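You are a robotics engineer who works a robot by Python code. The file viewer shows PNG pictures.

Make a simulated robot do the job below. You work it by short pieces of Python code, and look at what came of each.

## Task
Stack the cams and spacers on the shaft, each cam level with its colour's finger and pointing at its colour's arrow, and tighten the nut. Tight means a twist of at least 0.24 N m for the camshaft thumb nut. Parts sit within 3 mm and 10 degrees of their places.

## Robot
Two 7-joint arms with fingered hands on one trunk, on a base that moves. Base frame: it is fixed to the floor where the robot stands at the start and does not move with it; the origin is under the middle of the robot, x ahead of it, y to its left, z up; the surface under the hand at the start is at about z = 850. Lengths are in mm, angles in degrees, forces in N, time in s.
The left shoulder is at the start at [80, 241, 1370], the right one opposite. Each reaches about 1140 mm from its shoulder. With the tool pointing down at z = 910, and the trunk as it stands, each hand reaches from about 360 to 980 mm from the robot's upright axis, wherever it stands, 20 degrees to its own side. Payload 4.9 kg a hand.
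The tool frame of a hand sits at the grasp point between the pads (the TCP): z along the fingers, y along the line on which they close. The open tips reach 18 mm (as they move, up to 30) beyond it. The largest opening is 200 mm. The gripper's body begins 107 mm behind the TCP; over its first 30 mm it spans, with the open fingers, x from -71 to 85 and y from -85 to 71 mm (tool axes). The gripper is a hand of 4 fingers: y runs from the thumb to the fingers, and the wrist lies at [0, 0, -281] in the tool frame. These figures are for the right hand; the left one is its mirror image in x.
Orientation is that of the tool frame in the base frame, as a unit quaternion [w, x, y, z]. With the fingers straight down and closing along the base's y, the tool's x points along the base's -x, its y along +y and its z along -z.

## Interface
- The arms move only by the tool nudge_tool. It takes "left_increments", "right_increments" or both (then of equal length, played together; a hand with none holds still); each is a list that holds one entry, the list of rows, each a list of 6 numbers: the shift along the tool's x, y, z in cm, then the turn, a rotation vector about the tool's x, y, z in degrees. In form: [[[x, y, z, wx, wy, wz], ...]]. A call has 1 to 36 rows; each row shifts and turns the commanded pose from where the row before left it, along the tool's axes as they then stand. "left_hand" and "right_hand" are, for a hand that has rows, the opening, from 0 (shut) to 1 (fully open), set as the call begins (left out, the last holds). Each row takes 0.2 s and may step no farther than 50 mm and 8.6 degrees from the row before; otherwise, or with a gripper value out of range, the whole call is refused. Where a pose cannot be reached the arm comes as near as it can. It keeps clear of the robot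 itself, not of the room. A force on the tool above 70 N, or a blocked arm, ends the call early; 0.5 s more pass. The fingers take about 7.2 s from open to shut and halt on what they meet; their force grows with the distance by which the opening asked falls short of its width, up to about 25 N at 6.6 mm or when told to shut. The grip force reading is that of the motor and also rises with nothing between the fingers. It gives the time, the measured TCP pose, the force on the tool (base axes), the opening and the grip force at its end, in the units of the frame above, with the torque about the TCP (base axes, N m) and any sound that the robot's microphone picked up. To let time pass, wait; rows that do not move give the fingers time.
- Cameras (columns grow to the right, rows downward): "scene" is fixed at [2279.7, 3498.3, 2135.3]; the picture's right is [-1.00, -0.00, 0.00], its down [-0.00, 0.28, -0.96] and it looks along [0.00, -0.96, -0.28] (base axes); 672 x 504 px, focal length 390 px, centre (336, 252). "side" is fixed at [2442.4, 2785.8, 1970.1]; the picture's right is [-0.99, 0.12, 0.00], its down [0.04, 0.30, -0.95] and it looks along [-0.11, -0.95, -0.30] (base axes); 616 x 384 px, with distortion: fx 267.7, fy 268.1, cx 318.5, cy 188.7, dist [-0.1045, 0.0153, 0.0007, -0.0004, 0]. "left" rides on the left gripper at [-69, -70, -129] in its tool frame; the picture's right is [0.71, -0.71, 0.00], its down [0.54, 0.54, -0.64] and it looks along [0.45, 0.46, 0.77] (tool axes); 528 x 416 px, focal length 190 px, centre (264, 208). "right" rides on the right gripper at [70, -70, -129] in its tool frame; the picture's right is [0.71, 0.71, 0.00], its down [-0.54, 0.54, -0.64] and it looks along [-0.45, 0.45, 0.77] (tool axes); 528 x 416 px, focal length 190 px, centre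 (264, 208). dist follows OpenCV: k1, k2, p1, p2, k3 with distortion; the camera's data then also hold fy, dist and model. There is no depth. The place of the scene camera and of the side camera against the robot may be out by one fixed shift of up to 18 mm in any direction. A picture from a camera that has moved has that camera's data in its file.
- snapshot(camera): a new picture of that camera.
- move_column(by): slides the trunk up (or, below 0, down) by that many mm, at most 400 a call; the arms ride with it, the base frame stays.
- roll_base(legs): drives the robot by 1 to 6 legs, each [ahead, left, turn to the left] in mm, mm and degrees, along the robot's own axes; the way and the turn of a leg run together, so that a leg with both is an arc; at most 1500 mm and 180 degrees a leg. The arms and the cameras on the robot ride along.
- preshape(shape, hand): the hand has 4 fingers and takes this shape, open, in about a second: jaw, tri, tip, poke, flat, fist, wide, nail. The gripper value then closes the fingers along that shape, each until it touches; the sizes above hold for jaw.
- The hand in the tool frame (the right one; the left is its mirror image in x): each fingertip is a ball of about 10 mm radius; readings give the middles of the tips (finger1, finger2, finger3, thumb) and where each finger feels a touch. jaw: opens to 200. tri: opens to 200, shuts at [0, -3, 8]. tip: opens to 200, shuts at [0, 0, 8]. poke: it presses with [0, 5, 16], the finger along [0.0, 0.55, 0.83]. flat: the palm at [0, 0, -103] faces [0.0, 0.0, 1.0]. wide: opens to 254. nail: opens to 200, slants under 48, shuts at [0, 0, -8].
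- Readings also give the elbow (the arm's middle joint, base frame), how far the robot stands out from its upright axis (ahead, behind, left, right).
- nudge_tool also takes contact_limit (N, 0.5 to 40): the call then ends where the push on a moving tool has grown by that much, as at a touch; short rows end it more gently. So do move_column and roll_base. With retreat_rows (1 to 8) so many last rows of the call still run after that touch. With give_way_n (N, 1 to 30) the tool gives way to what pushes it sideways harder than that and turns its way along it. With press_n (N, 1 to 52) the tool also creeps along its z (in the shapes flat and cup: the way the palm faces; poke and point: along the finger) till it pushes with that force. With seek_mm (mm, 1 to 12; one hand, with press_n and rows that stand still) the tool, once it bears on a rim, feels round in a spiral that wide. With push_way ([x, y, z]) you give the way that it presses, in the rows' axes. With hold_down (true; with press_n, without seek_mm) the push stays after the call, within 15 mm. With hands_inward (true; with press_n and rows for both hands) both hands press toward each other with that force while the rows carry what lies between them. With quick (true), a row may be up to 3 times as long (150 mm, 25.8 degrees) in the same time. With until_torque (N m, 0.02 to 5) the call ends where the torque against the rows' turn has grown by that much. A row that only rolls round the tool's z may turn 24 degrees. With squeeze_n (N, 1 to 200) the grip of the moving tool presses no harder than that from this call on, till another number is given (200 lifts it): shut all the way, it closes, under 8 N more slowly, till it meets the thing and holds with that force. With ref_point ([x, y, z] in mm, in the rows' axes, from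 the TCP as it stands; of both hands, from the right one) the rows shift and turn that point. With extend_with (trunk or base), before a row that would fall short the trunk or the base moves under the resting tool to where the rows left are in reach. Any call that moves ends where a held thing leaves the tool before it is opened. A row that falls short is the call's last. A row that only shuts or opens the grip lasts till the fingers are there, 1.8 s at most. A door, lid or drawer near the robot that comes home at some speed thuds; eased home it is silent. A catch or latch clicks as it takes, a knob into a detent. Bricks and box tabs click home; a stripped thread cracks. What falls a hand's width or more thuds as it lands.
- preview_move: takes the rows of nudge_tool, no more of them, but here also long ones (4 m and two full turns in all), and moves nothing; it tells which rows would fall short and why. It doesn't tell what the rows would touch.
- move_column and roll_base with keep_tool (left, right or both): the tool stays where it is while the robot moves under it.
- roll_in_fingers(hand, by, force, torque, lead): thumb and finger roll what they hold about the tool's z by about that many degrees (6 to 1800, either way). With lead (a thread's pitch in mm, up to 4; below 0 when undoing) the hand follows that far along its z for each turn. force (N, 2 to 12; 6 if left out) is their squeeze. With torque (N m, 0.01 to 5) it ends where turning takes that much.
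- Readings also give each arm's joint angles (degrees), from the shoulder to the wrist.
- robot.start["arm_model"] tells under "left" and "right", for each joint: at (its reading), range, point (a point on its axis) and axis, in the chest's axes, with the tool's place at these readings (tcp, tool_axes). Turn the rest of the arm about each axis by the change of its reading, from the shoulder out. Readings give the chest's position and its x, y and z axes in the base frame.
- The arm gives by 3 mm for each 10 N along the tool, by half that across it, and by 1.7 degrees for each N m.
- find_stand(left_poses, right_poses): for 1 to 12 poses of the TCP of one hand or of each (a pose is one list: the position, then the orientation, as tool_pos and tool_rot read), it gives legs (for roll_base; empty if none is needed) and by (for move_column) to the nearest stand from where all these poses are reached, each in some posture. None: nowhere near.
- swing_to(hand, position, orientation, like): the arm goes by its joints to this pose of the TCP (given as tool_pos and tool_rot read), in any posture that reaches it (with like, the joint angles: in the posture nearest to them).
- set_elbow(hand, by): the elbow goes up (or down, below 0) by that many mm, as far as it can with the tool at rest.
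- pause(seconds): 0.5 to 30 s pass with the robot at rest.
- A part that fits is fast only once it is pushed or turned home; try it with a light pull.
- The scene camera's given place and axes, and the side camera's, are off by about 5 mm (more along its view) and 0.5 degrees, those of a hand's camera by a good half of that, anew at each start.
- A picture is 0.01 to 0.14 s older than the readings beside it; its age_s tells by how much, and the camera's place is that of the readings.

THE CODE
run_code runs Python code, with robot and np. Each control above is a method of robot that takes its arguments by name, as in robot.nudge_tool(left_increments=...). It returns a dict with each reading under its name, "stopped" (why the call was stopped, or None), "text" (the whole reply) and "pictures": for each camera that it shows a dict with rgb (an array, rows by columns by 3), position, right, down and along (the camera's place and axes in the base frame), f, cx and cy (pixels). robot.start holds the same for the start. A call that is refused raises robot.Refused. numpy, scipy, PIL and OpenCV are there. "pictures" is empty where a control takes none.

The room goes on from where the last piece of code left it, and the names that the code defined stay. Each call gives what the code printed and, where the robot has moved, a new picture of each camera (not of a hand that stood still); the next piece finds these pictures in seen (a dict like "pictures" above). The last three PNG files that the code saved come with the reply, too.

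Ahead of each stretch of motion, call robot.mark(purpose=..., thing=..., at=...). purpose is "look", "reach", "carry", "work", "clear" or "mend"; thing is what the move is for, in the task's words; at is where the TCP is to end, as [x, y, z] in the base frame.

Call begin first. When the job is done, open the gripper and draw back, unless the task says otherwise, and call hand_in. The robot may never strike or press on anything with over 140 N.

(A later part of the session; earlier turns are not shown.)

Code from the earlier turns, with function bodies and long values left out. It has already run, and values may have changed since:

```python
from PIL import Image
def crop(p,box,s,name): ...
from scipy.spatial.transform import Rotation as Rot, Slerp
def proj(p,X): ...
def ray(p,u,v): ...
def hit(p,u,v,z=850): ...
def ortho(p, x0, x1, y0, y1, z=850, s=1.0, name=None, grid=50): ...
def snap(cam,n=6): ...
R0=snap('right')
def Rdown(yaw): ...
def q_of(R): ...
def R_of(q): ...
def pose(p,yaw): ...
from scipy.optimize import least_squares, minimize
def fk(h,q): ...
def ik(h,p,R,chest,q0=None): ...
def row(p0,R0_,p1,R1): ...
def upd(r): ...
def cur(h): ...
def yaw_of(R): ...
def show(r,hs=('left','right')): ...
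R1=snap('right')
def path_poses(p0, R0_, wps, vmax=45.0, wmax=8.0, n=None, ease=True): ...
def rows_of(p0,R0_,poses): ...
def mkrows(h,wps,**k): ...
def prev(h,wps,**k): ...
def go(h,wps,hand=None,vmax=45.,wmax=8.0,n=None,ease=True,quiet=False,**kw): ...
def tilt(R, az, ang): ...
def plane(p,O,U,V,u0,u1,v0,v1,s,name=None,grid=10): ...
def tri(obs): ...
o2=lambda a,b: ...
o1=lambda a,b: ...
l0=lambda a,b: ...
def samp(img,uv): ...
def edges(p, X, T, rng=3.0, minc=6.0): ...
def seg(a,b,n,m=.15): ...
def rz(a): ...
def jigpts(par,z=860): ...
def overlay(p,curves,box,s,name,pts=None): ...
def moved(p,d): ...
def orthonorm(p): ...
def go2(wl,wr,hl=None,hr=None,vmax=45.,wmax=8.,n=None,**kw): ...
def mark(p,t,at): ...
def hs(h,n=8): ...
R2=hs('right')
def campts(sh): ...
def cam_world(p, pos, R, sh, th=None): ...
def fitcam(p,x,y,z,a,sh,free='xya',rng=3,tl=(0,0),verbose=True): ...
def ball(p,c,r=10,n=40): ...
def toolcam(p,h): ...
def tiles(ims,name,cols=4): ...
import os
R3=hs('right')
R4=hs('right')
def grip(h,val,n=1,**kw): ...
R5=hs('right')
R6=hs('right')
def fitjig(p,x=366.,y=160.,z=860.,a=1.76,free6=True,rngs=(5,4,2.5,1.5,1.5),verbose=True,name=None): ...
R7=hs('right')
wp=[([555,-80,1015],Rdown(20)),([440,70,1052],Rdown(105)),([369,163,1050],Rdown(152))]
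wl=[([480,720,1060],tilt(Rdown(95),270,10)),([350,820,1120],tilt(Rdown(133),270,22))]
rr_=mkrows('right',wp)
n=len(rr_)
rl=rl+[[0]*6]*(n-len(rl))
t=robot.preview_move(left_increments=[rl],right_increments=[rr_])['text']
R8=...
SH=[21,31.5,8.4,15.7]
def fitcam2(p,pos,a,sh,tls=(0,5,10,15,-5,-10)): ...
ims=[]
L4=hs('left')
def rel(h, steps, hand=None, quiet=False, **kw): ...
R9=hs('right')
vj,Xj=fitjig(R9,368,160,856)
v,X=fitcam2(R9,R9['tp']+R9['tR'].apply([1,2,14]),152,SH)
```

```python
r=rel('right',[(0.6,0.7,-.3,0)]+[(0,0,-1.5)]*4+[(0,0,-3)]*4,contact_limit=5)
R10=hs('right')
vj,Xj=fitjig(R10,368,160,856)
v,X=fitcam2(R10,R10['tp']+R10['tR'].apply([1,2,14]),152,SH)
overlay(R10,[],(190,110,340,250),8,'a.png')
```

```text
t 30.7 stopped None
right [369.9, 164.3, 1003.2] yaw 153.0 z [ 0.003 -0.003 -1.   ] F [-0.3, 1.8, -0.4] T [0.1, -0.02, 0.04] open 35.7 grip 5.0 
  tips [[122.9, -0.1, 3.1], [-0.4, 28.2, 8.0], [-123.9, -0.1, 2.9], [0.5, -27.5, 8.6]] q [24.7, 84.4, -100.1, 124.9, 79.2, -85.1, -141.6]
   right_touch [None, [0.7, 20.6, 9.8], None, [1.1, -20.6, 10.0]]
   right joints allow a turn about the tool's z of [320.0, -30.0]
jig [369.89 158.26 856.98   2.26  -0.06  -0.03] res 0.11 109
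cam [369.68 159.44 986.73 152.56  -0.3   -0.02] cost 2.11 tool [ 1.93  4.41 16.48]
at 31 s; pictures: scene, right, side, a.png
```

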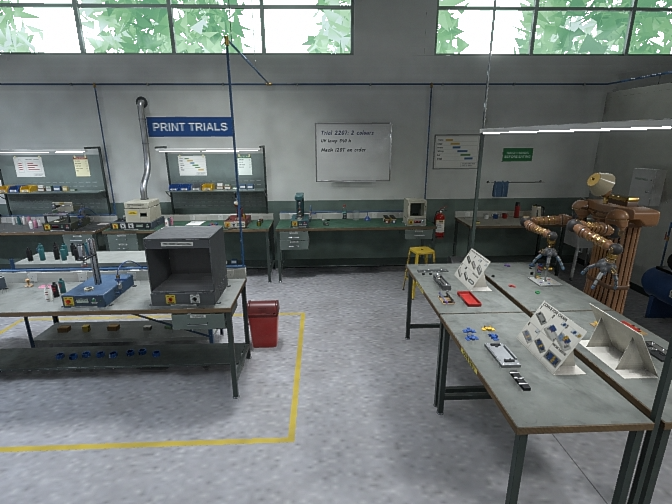

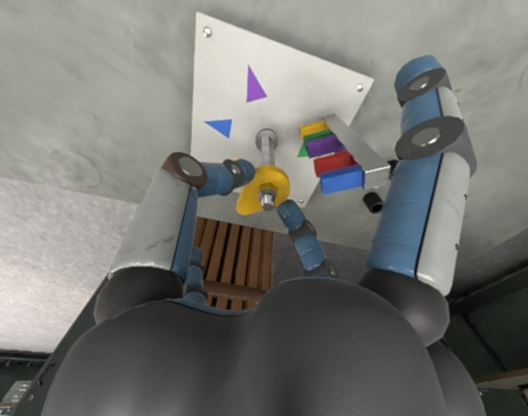

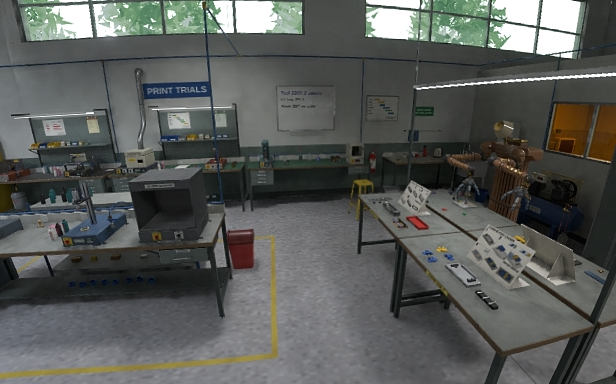

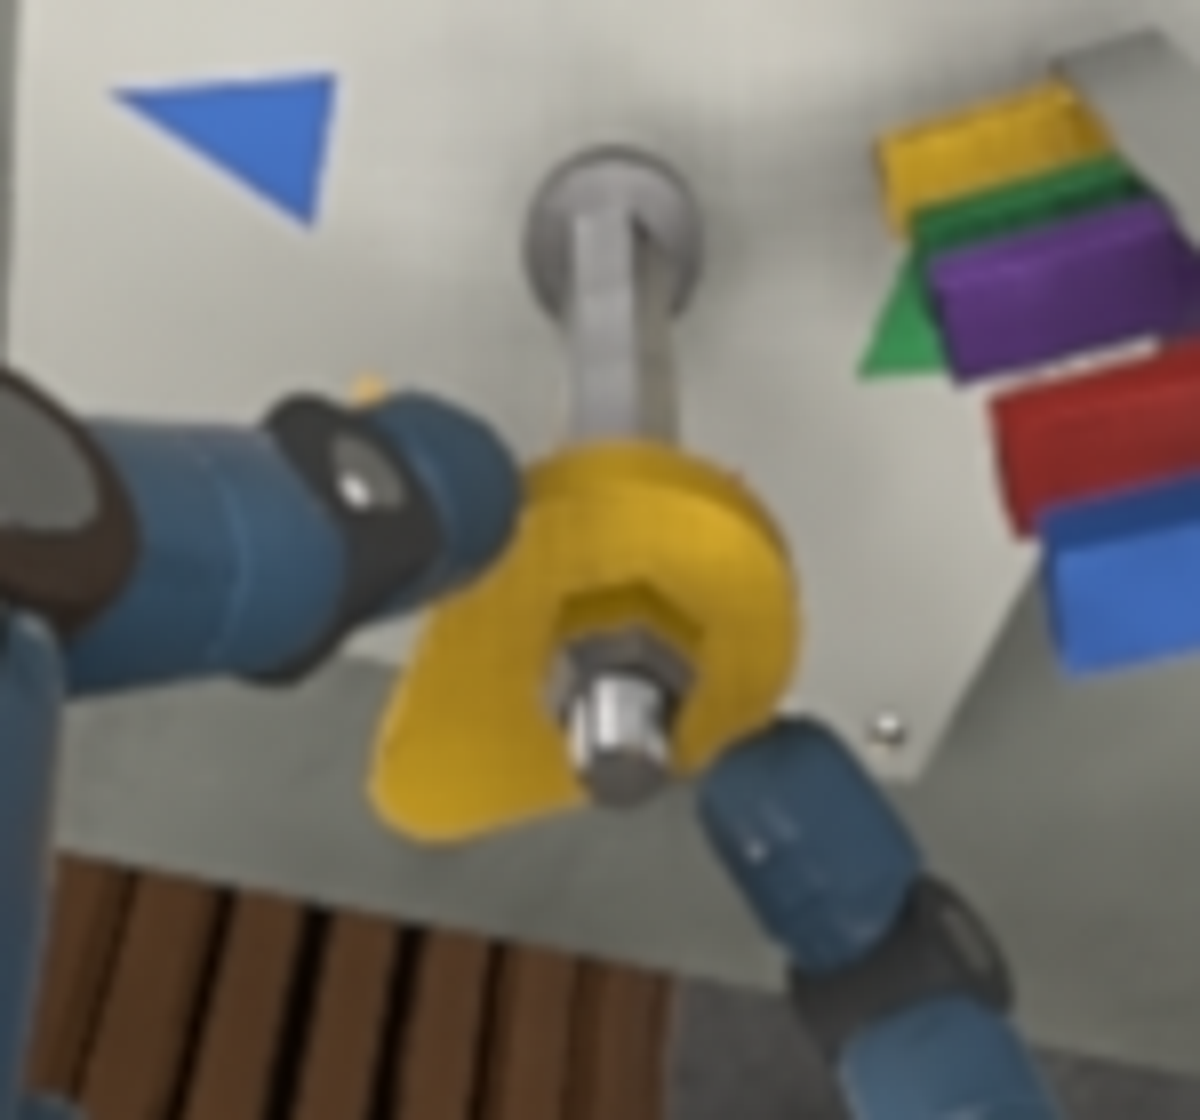

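```python
r=rel('right',[(0,0.3,-3)]+[(0,0,-5)]*15+[(0,0,-3)],contact_limit=6)
R11=hs('right')
vj,Xj=fitjig(R11,368,160,856)
L5=hs('left');crop(L5,(235,205,310,300),10,'b.png')
```

```text
t 34.6 stopped None
right [368.6, 163.6, 924.6] yaw 153.0 z [ 0.003 -0.003 -1.   ] F [0.7, 2.1, 1.2] T [0.03, 0.02, 0.05] open 38.1 grip 9.8 
  tips [[116.3, 0.2, 6.4], [-0.4, 28.2, 8.0], [-117.4, 0.2, 6.3], [-0.1, -27.7, 8.3]] q [24.5, 78.9, -107.5, 121.4, 70.8, -81.3, -142.7]
   right_touch [None, [1.0, 20.9, 9.8], None, [0.6, -20.7, 9.8]]
   right joints allow a turn about the tool's z of [330.0, -30.0]
jig [368.85 159.89 858.26   2.24  -0.76  -0.51] res 0.13 100
at 35 s; pictures: scene, right, side, b.png
```

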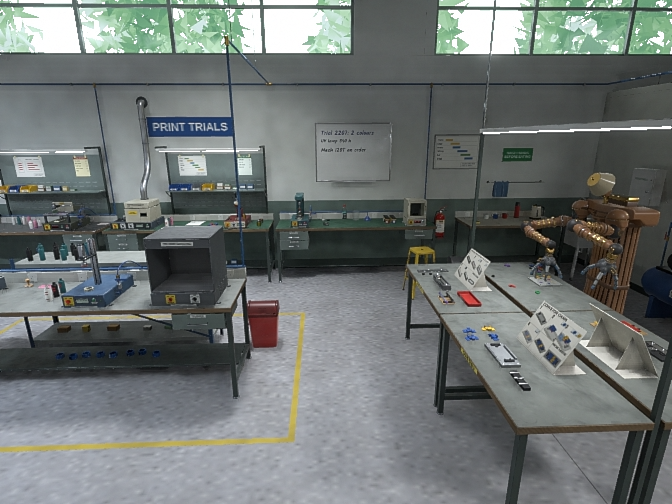

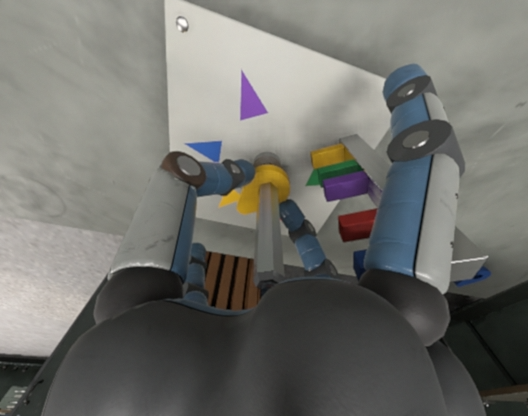

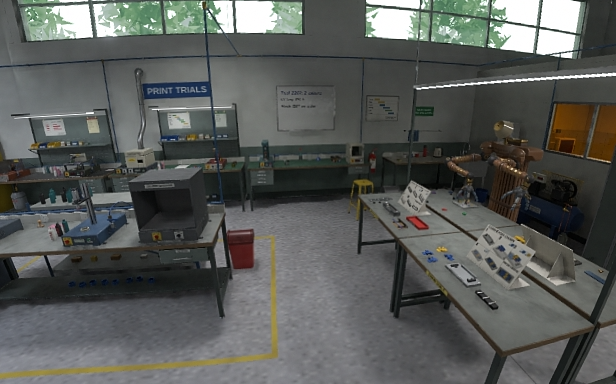

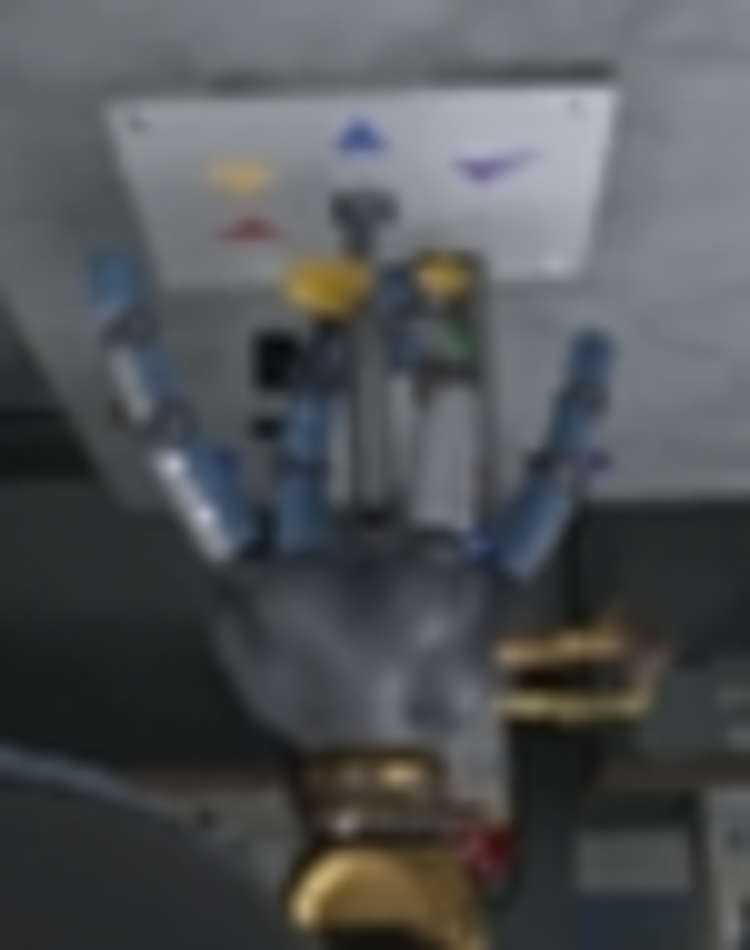

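```python
TC=toolcam({}, 'right');MC=Rot.from_matrix(np.stack([TC['right'],TC['down'],TC['along']],1))
def camtool(p):
    Rw=Rot.from_matrix(np.stack([p['right'],p['down'],p['along']],1))*MC.inv();return p['position']-Rw.apply(TC['position']),Rw
for p in(R2,R3,R4,R5,R6,R7,R8,R9,R10,R11):
    t,Rw=camtool(p);print(t.round(1),p['tp'],np.degrees((Rw.inv()*p['tR']).as_rotvec()).round(2),Rw.apply([0,0,1]).round(4))
OFF=np.array([1.0,3.6,5.0])
def corr(p):
    q=dict(p);q['position']=p['position']-camtool(p)[1].apply(OFF);return q
def cylpts(p,c,h,ro,ri,R=None):
    R=R or Rot.identity();cp=R.inv().apply(p['position']-c);a0=np.arctan2(cp[1],cp[0]);D=np.hypot(*cp[:2]);L=[]
    def arc(r,z,a):return np.c_[r*np.cos(a),r*np.sin(a),z+0*a],np.c_[-np.sin(a),np.cos(a),0*a]
    al=np.arccos(min(1,ro/D))
    L.append(arc(ro,0,a0+np.linspace(-al,al,16)));L.append(arc(ro,h,a0+np.linspace(0,2*np.pi,36,endpoint=False)));L.append(arc(ri,h,a0+np.linspace(0,2*np.pi,20,endpoint=False)))
    for s in(-1,1):
        e=np.array([ro*np.cos(a0+s*al),ro*np.sin(a0+s*al),0]);L.append(seg(e,e+[0,0,h],5))
    return R.apply(np.vstack([l[0] for l in L]))+c,R.apply(np.vstack([l[1] for l in L]))
def fitcyl(p,x,y,z,h,ro=14,ri=10,free='xyhr',rngs=(4,3,2,1.5,1.5),verbose=True):
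    v=np.array([x,y,z,h,ro,ri,0,0],float);idx=[i for k,ii in dict(x=[0],y=[1],z=[2],h=[3],r=[4,5],t=[6,7]).items() if k in free for i in ii]
    W=lambda v:cylpts(p,v[:3],v[3],v[4],v[5],Rot.from_rotvec(np.radians([v[6],v[7],0])))
    for it,rg in enumerate(rngs):
        X,T=W(v);m,n,st,ok=edges(p,X,T,rg,4)
        def f(q):
            w=v.copy();w[idx]=q;return ((proj(p,W(w)[0])-m)*n).sum(1)[ok]
        rr=least_squares(f,v[idx],loss='cauchy',f_scale=.8 if it<2 else .25);v[idx]=rr.x
    if verbose:print('cyl',v.round(2),'res',np.median(abs(rr.fun)).round(2),ok.sum())
    return v,W(v)[0]
def tile(p,X,half=22,s=9):
    u,w=proj(p,X.mean(0));overlay(p,[X],(int(u)-half,int(w)-half,int(u)+half,int(w)+half),s,'/tmp/t.png');return Image.open('/tmp/t.png').copy()
ims=[]
for p in(corr(R8),corr(R1)):
    for x,y,h in((385,-48,24),(321,-58,32)):
        v,X=fitcyl(p,x,y,850.5,h,rngs=(3,2,1.5,1.5));ims.append(tile(p,X,18))
for p in(corr(R0),corr(R1)):
    for x,y,h in((313,-221,8),(778,8,16)):
        v,X=fitcyl(p,x,y,850.5,h,rngs=(2,2,1.5,1.5));ims.append(tile(p,X,18))
tiles(ims,'a.png')
```

```text
[ 619.9 -305.5  952.1] [ 619.6 -306.4  951.6] [ 0.01  0.15 -0.16] [ 0.0053  0.0019 -1.    ]
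[ 629.5 -314.1  880.2] [ 630.  -313.7  879.9] [-0.09  0.07 -0.07] [-0.0031 -0.0051 -1.    ]
[ 627.9 -313.6  868.7] [ 628.9 -313.   869.5] [0.04 0.02 0.18] [-0.0005 -0.0035 -1.    ]
[ 627.1 -313.5  868.5] [ 627.2 -312.7  869. ] [-0.09 -0.01 -0.07] [-0.0024 -0.0049 -1.    ]
[ 627.7 -313.6  899.4] [ 627.9 -311.4  901.7] [ 0.08 -0.16  0.04] [-0.0027  0.0052 -1.    ]
[ 629.  -170.8  899.8] [ 629.7 -169.5  900.9] [0.01 0.07 0.07] [-0.0021  0.0026 -1.    ]
[ 368.6  163.1 1049.6] [ 368.9  161.6 1050.5] [ 0.05  0.09 -0.09] [ 0.0006  0.0014 -1.    ]
[ 369.3  161.7 1018.3] [ 368.9  162.7 1020.1] [-0.11 -0.08  0.09] [ 0.0036 -0.0014 -1.    ]
[ 370.5  163.  1002.3] [ 369.9  164.3 1003.2] [-0.01  0.07  0.04] [ 0.0024 -0.0021 -1.    ]
[369.5 163.9 923.4] [368.6 163.6 924.6] [-0.01  0.06  0.11] [ 0.0026 -0.0023 -1.    ]
cyl [385.44 -50.7  850.5   21.91  13.57   8.41   0.     0.  ] res 0.15 74
cyl [324.65 -58.19 850.5   34.16  10.49  10.43   0.     0.  ] res 0.22 74
cyl [386.04 -54.24 850.5   34.99   7.99   8.02   0.     0.  ] res 0.09 65
cyl [322.51 -58.08 850.5   35.37  12.52   8.71   0.     0.  ] res 0.29 72
cyl [ 310.61 -222.15  850.5     3.37   14.01   14.32    0.      0.  ] res 0.18 82
cyl [781.67  11.78 850.5    3.    13.64  15.33   0.     0.  ] res 0.21 82
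cyl [ 312.51 -221.67  850.5     2.26   13.86   14.02    0.      0.  ] res 0.1 82
cyl [781.01   9.81 850.5    8.07  12.44  14.92   0.     0.  ] res 0.17 82
at 35 s; pictures: t.png, a.png
```

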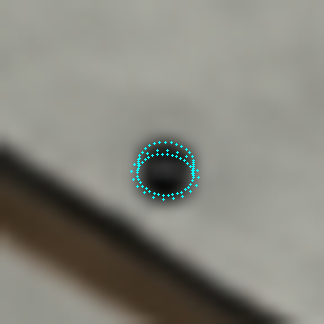

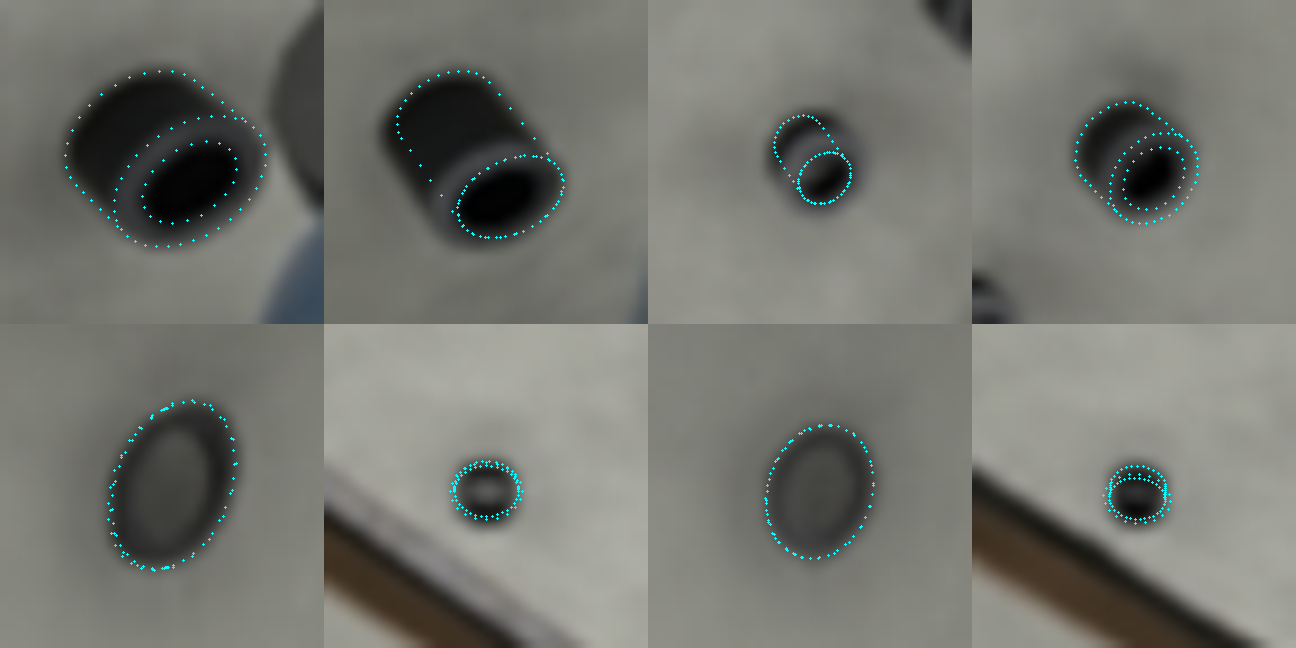

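```python
def release_and_go(val,wps,nxt,thing,zup=1042,vmax=40):
    p0,Rc=cur('right');Rz=Rdown(yaw_of(Rc))
    mark('clear',thing,[p0[0],p0[1],zup])
    poses=path_poses(p0,Rc,[([p0[0],p0[1],zup-12],Rz)]+wps,vmax=vmax)
    rows=[[0.]*6]*3+rows_of(p0,Rc,poses)
    t=robot.preview_move(right_increments=[rows])['text']
    if not t.startswith('every'):print(t);return None
    mark('reach',nxt,wps[-1][0]) if False else None
    return rows
p0,Rc=cur('right')
mark('clear','yellow cam',[p0[0],p0[1],1045])
rows=[[0.]*6]*3+mkrows('right',[([p0[0],p0[1],1045],Rdown(153))],vmax=35)
r=upd(robot.nudge_tool(right_increments=[rows],right_hand=0.25));show(r,['right'])
R12=hs('right');vj,Xj=fitjig(corr(R12),369,163,860)
v,X=fitcam2(corr(R12),vj[:3]+[0,0,18],152,SH)
overlay(corr(R12),[X],(190,50,390,210),6,'a.png')
mark('reach','24 mm spacer',[385.5,-50.7,875])
r=go('right',[([381,10,1040],Rdown(153)),([385.5,-50.7,985],Rdown(153)),([385.5,-50.7,915],Rdown(153))],vmax=40)
R13=hs('right')
v,X=fitcyl(corr(R13),385.5,-50.7,850.5,24,13.6,9,rngs=(3,2,1.5,1.5));i1=tile(corr(R13),X,25,10)
v2,X=fitcyl(corr(R13),323,-56,850.5,32,13.6,9,rngs=(3,2,1.5,1.5));tiles([i1,tile(corr(R13),X,25,10)],'b.png')
```

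```text
t 37.7 stopped None
right [369.3, 163.0, 1043.4] yaw 152.9 z [-0.004 -0.001 -1.   ] F [0.1, 0.2, 0.4] T [0.02, 0.01, 0.0] open 49.6 grip 0.0 
  tips [[145.9, -0.2, -13.7], [0.1, 35.5, 8.4], [-146.0, 0.2, -13.2], [0.6, -34.0, 8.4]] q [25.0, 87.3, -95.8, 125.8, 84.3, -86.8, -141.6]
   right joints allow a turn about the tool's z of [320.0, -30.0]
jig [369.4  161.62 861.48   2.37  -0.    -0.18] res 0.1 131
cam [370.48 162.09 883.87 154.43  -3.87   3.74] cost 1.38 tool [  2.02  -0.18 159.53]
t 40.2 stopped None
right [385.8, -51.5, 913.4] yaw 153.2 z [ 0.003  0.003 -1.   ] F [-0.2, -0.7, 0.7] T [-0.01, 0.02, 0.01] open 49.7 grip 0.2 
  tips [[145.9, -0.2, -13.7], [0.1, 35.5, 8.4], [-146.0, 0.2, -13.2], [0.6, -34.0, 8.4]] q [55.4, 81.3, -112.3, 130.5, 68.3, -78.9, -164.0]
   right joints allow a turn about the tool's z of [350.0, -10.0]
cyl [384.35 -50.07 850.5   23.2   13.6    9.16   0.     0.  ] res 0.09 67
cyl [320.87 -59.08 850.5   29.84  13.56   8.58   0.     0.  ] res 0.1 80
at 40 s; pictures: scene, right, side, a.png, t.png, b.png
```

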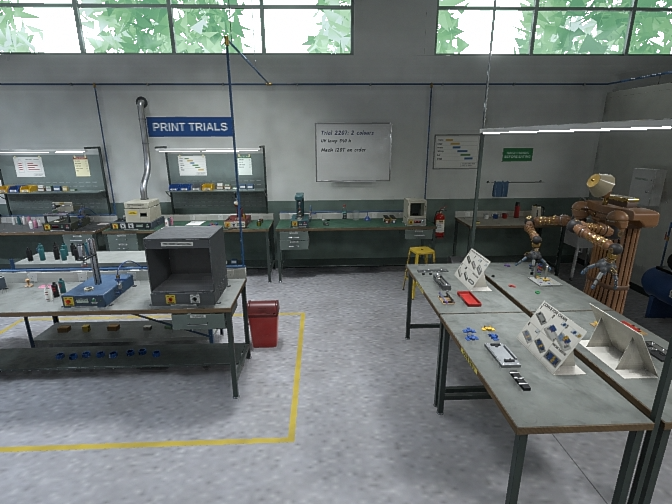

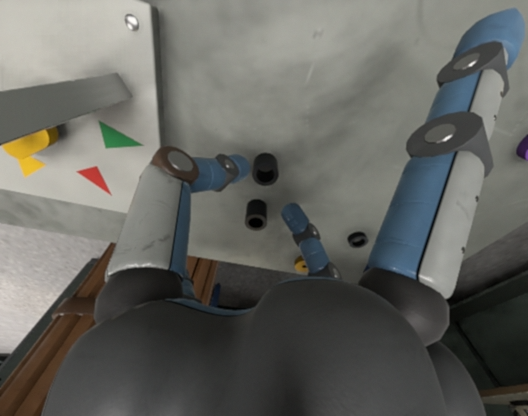

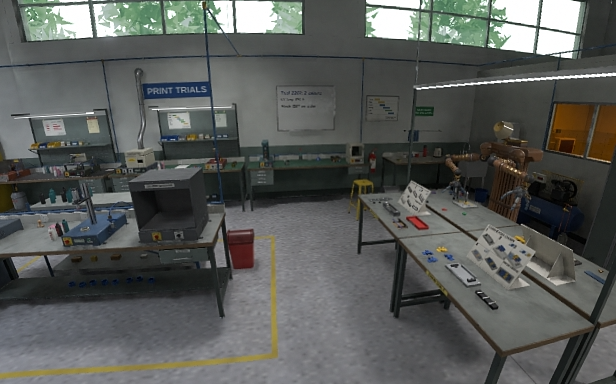

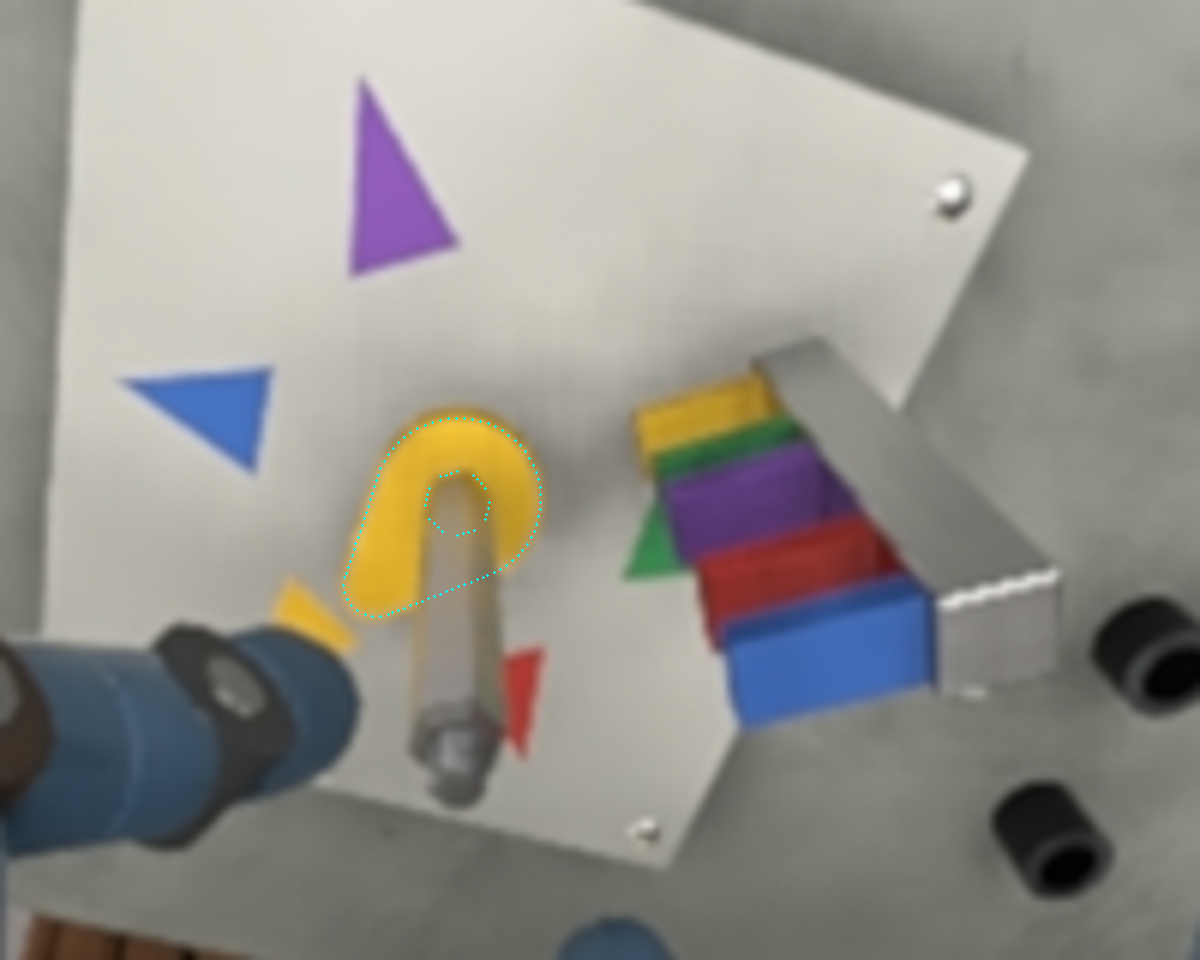

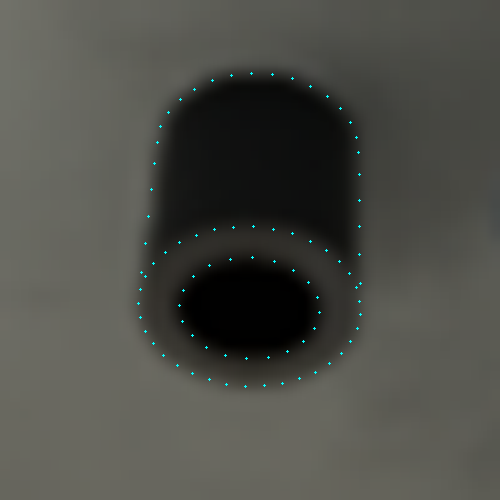

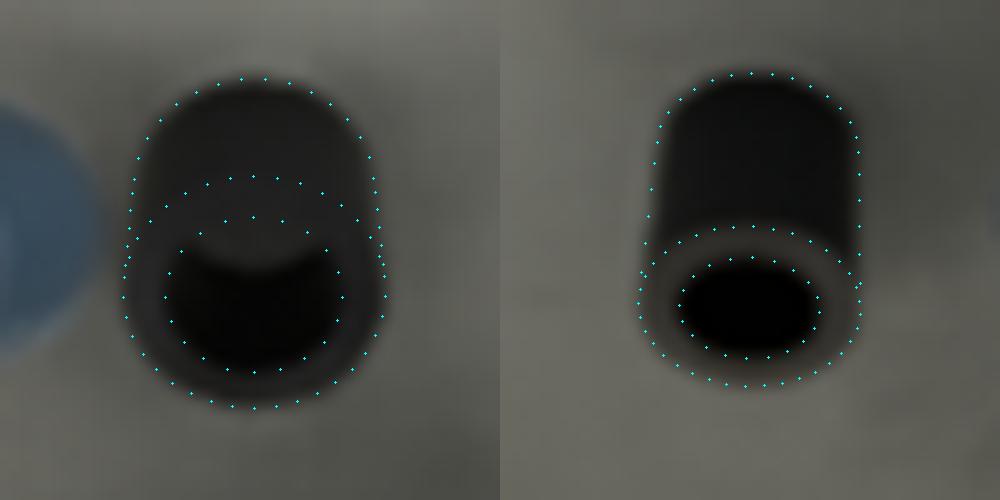

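```python
def tcp_est(p): return camtool(p)[0]
def goal_from(p,xy,z):
    # goal in the frame of the current reading, from an offset measured in picture p
    g=cur('right')[0].copy();g[:2]+=np.array(xy[:2])-tcp_est(p)[:2];g[2]+=z-(tcp_est(p)[2]+.5+g[2])/2;return g
g=goal_from(R13,v,873)
r=go('right',[(g,Rdown(150))],vmax=16,hand=0.21)
r=grip('right',0,squeeze_n=10)
R14=hs('right')
v,X=fitcyl(corr(R14),*tcp_est(R14)[:2],850.5,23.2,13.6,9,rngs=(3,2,1.5,1.5));i1=tile(corr(R14),X,28,10)
print(camtool(R14)[1].inv().apply(v[:3]-tcp_est(R14)))
p0,_=cur('right')
wp=[(p0+[0,0,45],Rdown(148)),([382,-25,1035],Rdown(130)),([374,90,1062],Rdown(100)),([369.5,163,1050],Rdown(80))]
prev('right',wp)
print([(round(np.hypot(p[0]-415,p[1]-88)),round(p[2]),round(yaw_of(R))) for p,R in path_poses(*cur('right'),wp)])
i1.save('a.png')
```

```text
t 41.8 stopped None
right [385.4, -49.1, 872.8] yaw 150.2 z [-0.004  0.001 -1.   ] F [0.3, 0.3, -0.9] T [0.01, 0.0, -0.01] open 42.3 grip 0.0 
  tips [[139.8, -0.4, -7.9], [0.0, 31.2, 7.2], [-147.1, 0.3, -13.7], [0.1, -29.4, 7.9]] q [54.7, 78.1, -115.8, 127.4, 64.5, -77.6, -161.7]
   right joints allow a turn about the tool's z of [360.0, -30.0]
t 43.3 stopped None
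right [385.4, -49.3, 872.3] yaw 150.2 z [-0.004  0.001 -1.   ] F [0.2, -0.5, 0.4] T [0.01, 0.0, -0.03] open 24.1 grip 9.7 
  tips [[134.0, 0.5, -3.5], [0.4, 21.6, 8.1], [-133.5, 0.3, -3.6], [0.1, -21.0, 7.7]] q [54.7, 78.1, -115.8, 127.4, 64.4, -77.5, -161.7]
   left_mean force [0.11, -0.02, 0.17]
   right_mean force [-0.15, -0.09, 0.08]
   right_touch [None, [2.9, 14.0, 7.9], None, [0.9, -13.5, 8.5]]
   right joints allow a turn about the tool's z of [360.0, -30.0]
cyl [386.29 -49.79 850.5   23.2   13.67   9.08   0.     0.  ] res 0.11 72
[ 0.47976906  0.33469856 20.84017946]
13 rows: every row is in reach
right fingertips at the last pose, as now bent (base frame): [[347.0, 32.0, 1054.0], [350.0, 167.0, 1042.0], [395.0, 296.0, 1054.0], [391.0, 160.0, 1042.0]]
[(140, 883, 150), (140, 914, 148), (138, 955, 143), (132, 995, 138), (120, 1032, 131), (104, 1044, 124), (79, 1053, 117), (54, 1059, 109), (41, 1062, 102), (48, 1061, 95), (66, 1057, 87), (82, 1052, 82), (88, 1050, 80)]
at 43 s; pictures: scene, right, side, t.png, a.png
```

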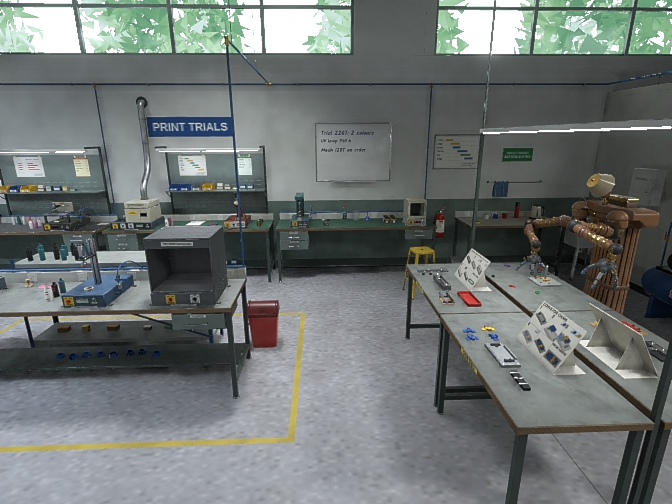

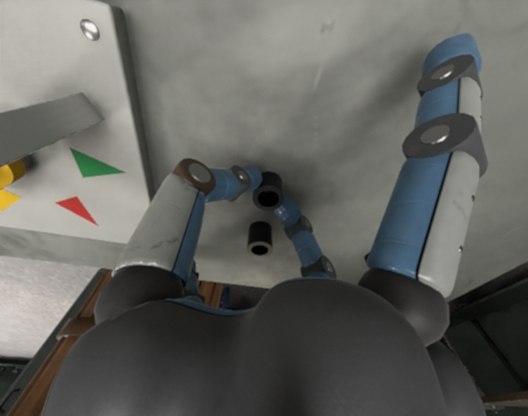

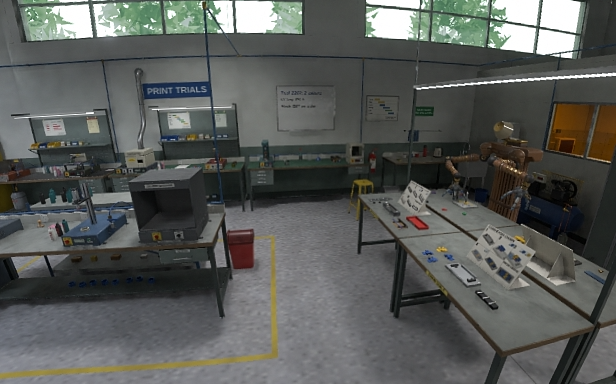

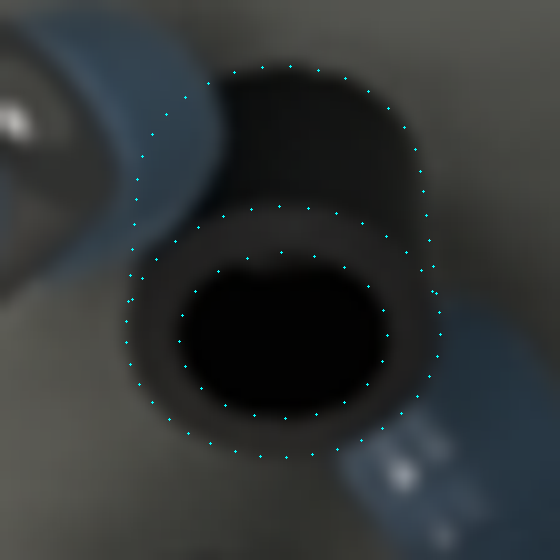

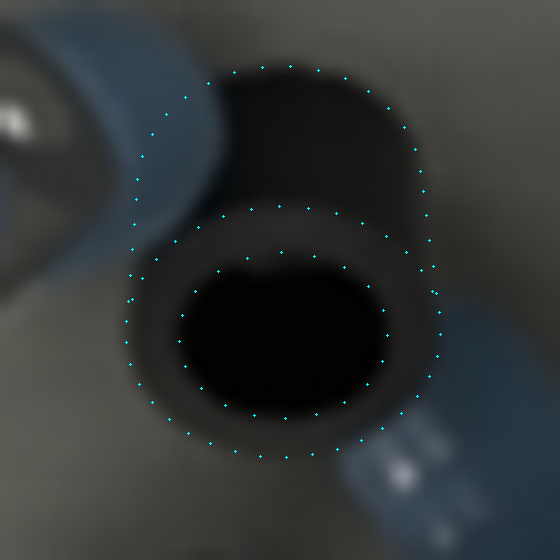

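```python
def tile(p,X,half=22,s=9,draw=True):
    import io;b=io.BytesIO();b.name='x.png'
    u,w=proj(p,X.mean(0));overlay(p,[X] if draw else [],(int(u)-half,int(w)-half,int(u)+half,int(w)+half),s,b);b.seek(0);return Image.open(b).copy()
def shaft_top(vj): return vj[:3]+Rot.from_rotvec(np.radians([vj[4],vj[5],0])).apply([0,0,145])
mark('carry','24 mm spacer',[369.5,163,922])
r=go('right',wp,vmax=38)
R15=hs('right');pc=corr(R15);t,Rw=camtool(R15)
vj,Xj=fitjig(pc,369,163,860)
b=t+Rw.apply([.5,.3,20.8])
v,X=fitcyl(pc,*b,23.2,13.67,9.08,free='xy',rngs=(2,1.5,1.5));print(b,shaft_top(vj),t)
tile(pc,X,40,10).save('a.png')
```

```text
t 46.4 stopped None
right [369.9, 164.1, 1051.1] yaw 79.8 z [ 0.  0. -1.] F [0.0, 0.8, -0.2] T [0.01, 0.02, -0.02] open 22.7 grip 10.0 
  tips [[114.8, -0.2, 6.0], [0.1, 22.1, 7.8], [-114.9, 0.5, 5.4], [-0.4, -19.9, 7.7]] q [25.1, 83.6, -91.9, 126.0, 83.4, -92.2, -68.5]
   right_touch [None, [1.5, 15.0, 8.4], None, [0.2, -13.1, 7.8]]
   right joints allow a turn about the tool's z of [240.0, -100.0]
jig [369.75 164.43 861.77   2.16  -0.4    0.05] res 0.1 161
cyl [ 369.45  163.29 1030.14   23.2    13.67    9.08    0.      0.  ] res 0.15 70
[ 369.89654209  163.10130782 1030.13570347] [ 369.88904873  165.44368382 1006.76295534] [ 370.27509936  163.52479717 1050.93612056]
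at 46 s; pictures: scene, right, side, a.png
```

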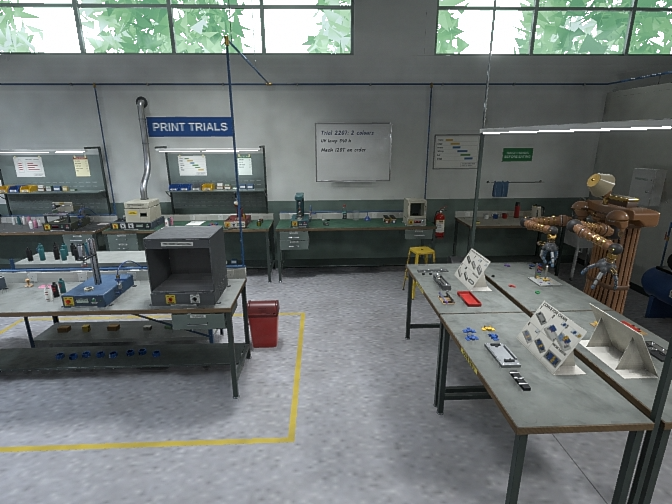

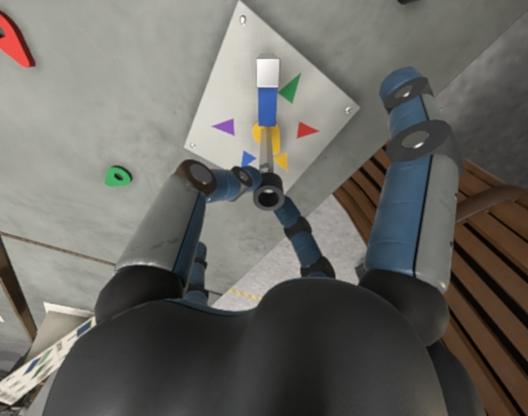

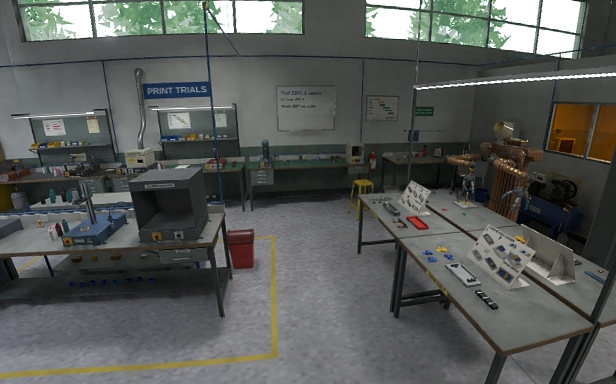

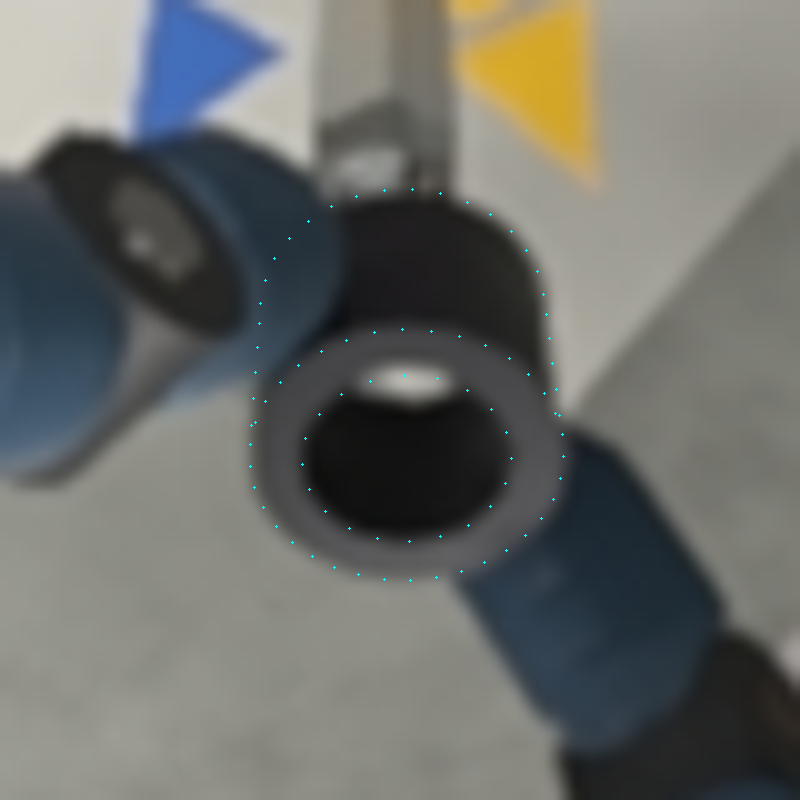

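```python
r=rel('right',[(.17,.4,-5)]*3+[(0,0,-5)]*2+[(0,0,-2)]*6+[(0,0,-3)]*2,contact_limit=5)
if r['stopped'] is None:
    F=np.array(r['right_force']);n=int(round((cur('right')[0][2]-924)/5))
    r=rel('right',[(.15*F[0],.15*F[1],-4)]+[(0,0,-5)]*(n-1),contact_limit=6)
R16=hs('right');vj,Xj=fitjig(corr(R16),369,163,860)
```

```text
t 49.4 stopped None
right [372.0, 164.5, 1006.6] yaw 79.9 z [ 0.     0.003 -1.   ] F [-0.3, 0.2, -0.6] T [-0.02, -0.02, 0.01] open 22.1 grip 9.8 
  tips [[114.8, -0.2, 6.0], [0.1, 22.1, 7.8], [-114.9, 0.5, 5.4], [-0.4, -19.9, 7.7]] q [25.2, 80.5, -96.2, 124.7, 78.3, -90.2, -69.5]
   right_touch [None, [1.6, 15.0, 8.3], None, [0.2, -13.1, 8.4]]
   right joints allow a turn about the tool's z of [250.0, -100.0]
t 53.2 stopped None
right [371.7, 165.2, 921.8] yaw 79.9 z [ 0.     0.003 -1.   ] F [0.5, 0.1, -0.1] T [0.01, 0.01, 0.04] open 22.2 grip 9.8 
  tips [[114.8, -0.2, 6.0], [0.3, 21.1, 8.1], [-114.9, 0.5, 5.4], [-0.4, -19.9, 7.7]] q [25.2, 76.3, -104.5, 121.4, 70.4, -85.0, -70.7]
   right_touch [None, [2.5, 13.8, 7.7], None, [0.4, -12.4, 8.1]]
   right joints allow a turn about the tool's z of [260.0, -100.0]
jig [368.99 164.68 860.99   2.31  -0.54   0.08] res 0.19 97
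at 53 s; pictures: scene, right, side
```

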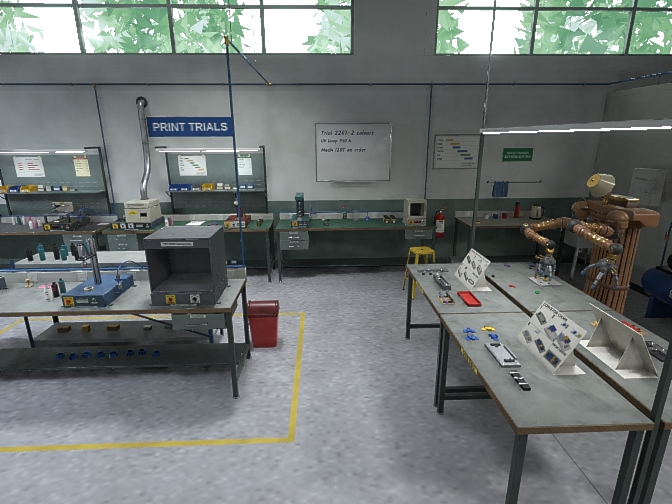

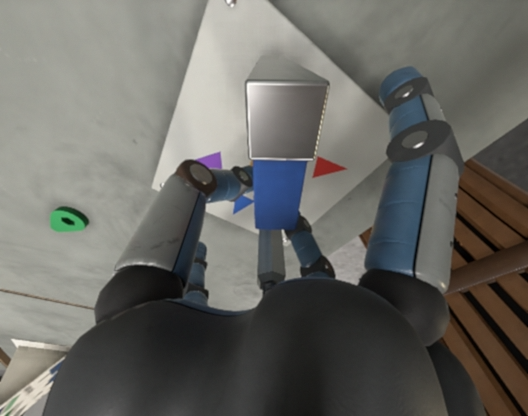

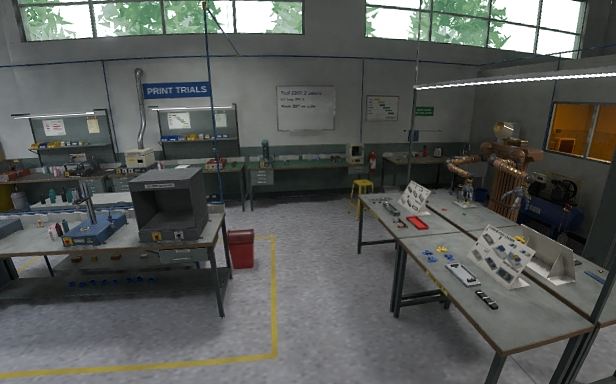

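```python
vg,X=fitcam(corr(R15),559,413,860.5,60,SH,'xya')
def clear(thing,val,zup=1042,wait=2):
    p0,Rc=cur('right');mark('clear',thing,[p0[0],p0[1],zup])
    rows=[[0.]*6]*wait+mkrows('right',[([p0[0],p0[1],zup],Rdown(yaw_of(Rc)))],vmax=35)
    r=upd(robot.nudge_tool(right_increments=[rows],right_hand=val));show(r,['right']);return r
r=clear('24 mm spacer',0.30)
R17=hs('right')
wp=[([500,330,1020],Rdown(67)),([vg[0]+1,vg[1]+1.5,905],Rdown(60.5))]
prev('right',wp+[([vg[0],vg[1],868],Rdown(60.5))])
L6=hs('left');crop(L6,(235,205,310,300),10,'b.png')
```

```text
[554.69 402.61 860.5   65.04   0.     0.    21.    31.5    8.4   15.7 ] res 0.28 103
t 56.3 stopped None
right [370.6, 164.6, 1045.6] yaw 79.7 z [ 0.002 -0.006 -1.   ] F [-0.2, 1.3, 0.6] T [0.0, 0.01, -0.01] open 60.1 grip 0.1 
  tips [[145.6, 0.0, -13.2], [-0.3, 39.7, 7.9], [-146.2, 0.2, -13.5], [0.5, -39.5, 7.9]] q [24.7, 83.6, -92.5, 125.7, 83.1, -92.0, -68.4]
   right joints allow a turn about the tool's z of [240.0, -100.0]
11 rows: every row is in reach
right fingertips at the last pose, as now bent (base frame): [[484.0, 277.0, 879.0], [521.0, 423.0, 858.0], [627.0, 531.0, 880.0], [590.0, 384.0, 858.0]]
at 56 s; pictures: scene, right, side, b.png
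```

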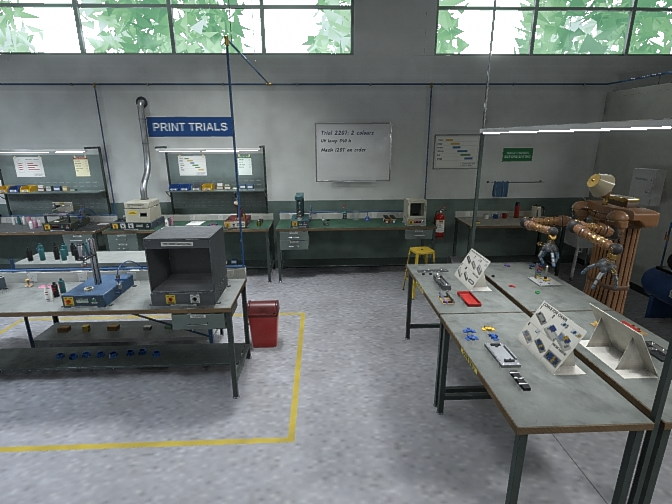

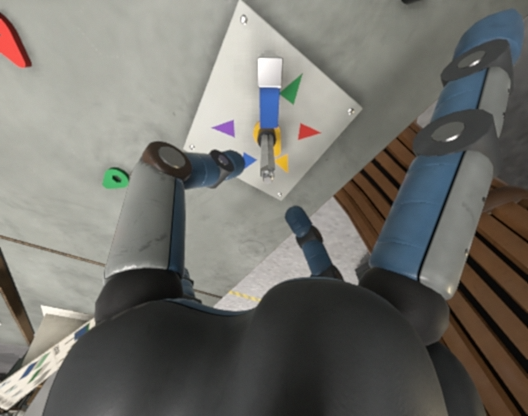

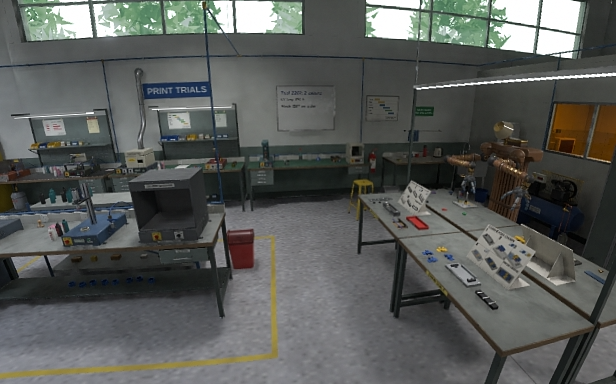

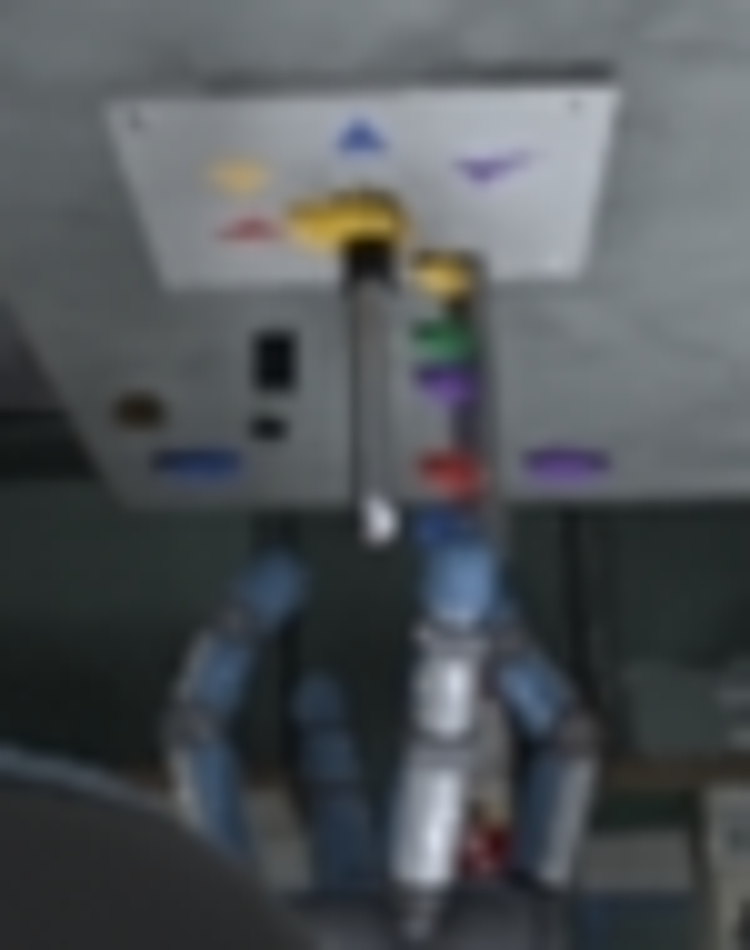

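```python
mark('reach','green cam',[558,411,869])
r=go('right',[([505,335,1015],Rdown(66)),([558,411,903],Rdown(60.5))])
R18=hs('right');vg,X=fitcam(corr(R18),557,410,860.5,60.5,SH,'xya',rng=5);print(tcp_est(R18))
fitcam(corr(R18),*vg[:4],SH,'xyza')
tile(corr(R18),X,40,10).save('a.png')
```

```text
t 59.0 stopped None
right [560.0, 412.6, 899.0] yaw 60.7 z [ 0.001 -0.002 -1.   ] F [0.0, 0.3, -0.2] T [0.0, 0.02, 0.03] open 60.1 grip 0.1 
  tips [[145.6, 0.0, -13.2], [-0.3, 39.7, 7.9], [-146.2, 0.2, -13.5], [0.5, -39.5, 7.9]] q [-12.2, 75.8, -92.5, 59.4, 78.6, -80.5, -77.5]
   right joints allow a turn about the tool's z of [250.0, -90.0]
[557.09 406.59 860.5   62.43   0.     0.    21.    31.5    8.4   15.7 ] res 0.2 104
[558.88976813 411.58623725 898.89575536]
[556.57 407.92 857.6   63.82   0.     0.    21.    31.5    8.4   15.7 ] res 0.1 104
at 59 s; pictures: scene, right, side, a.png
```

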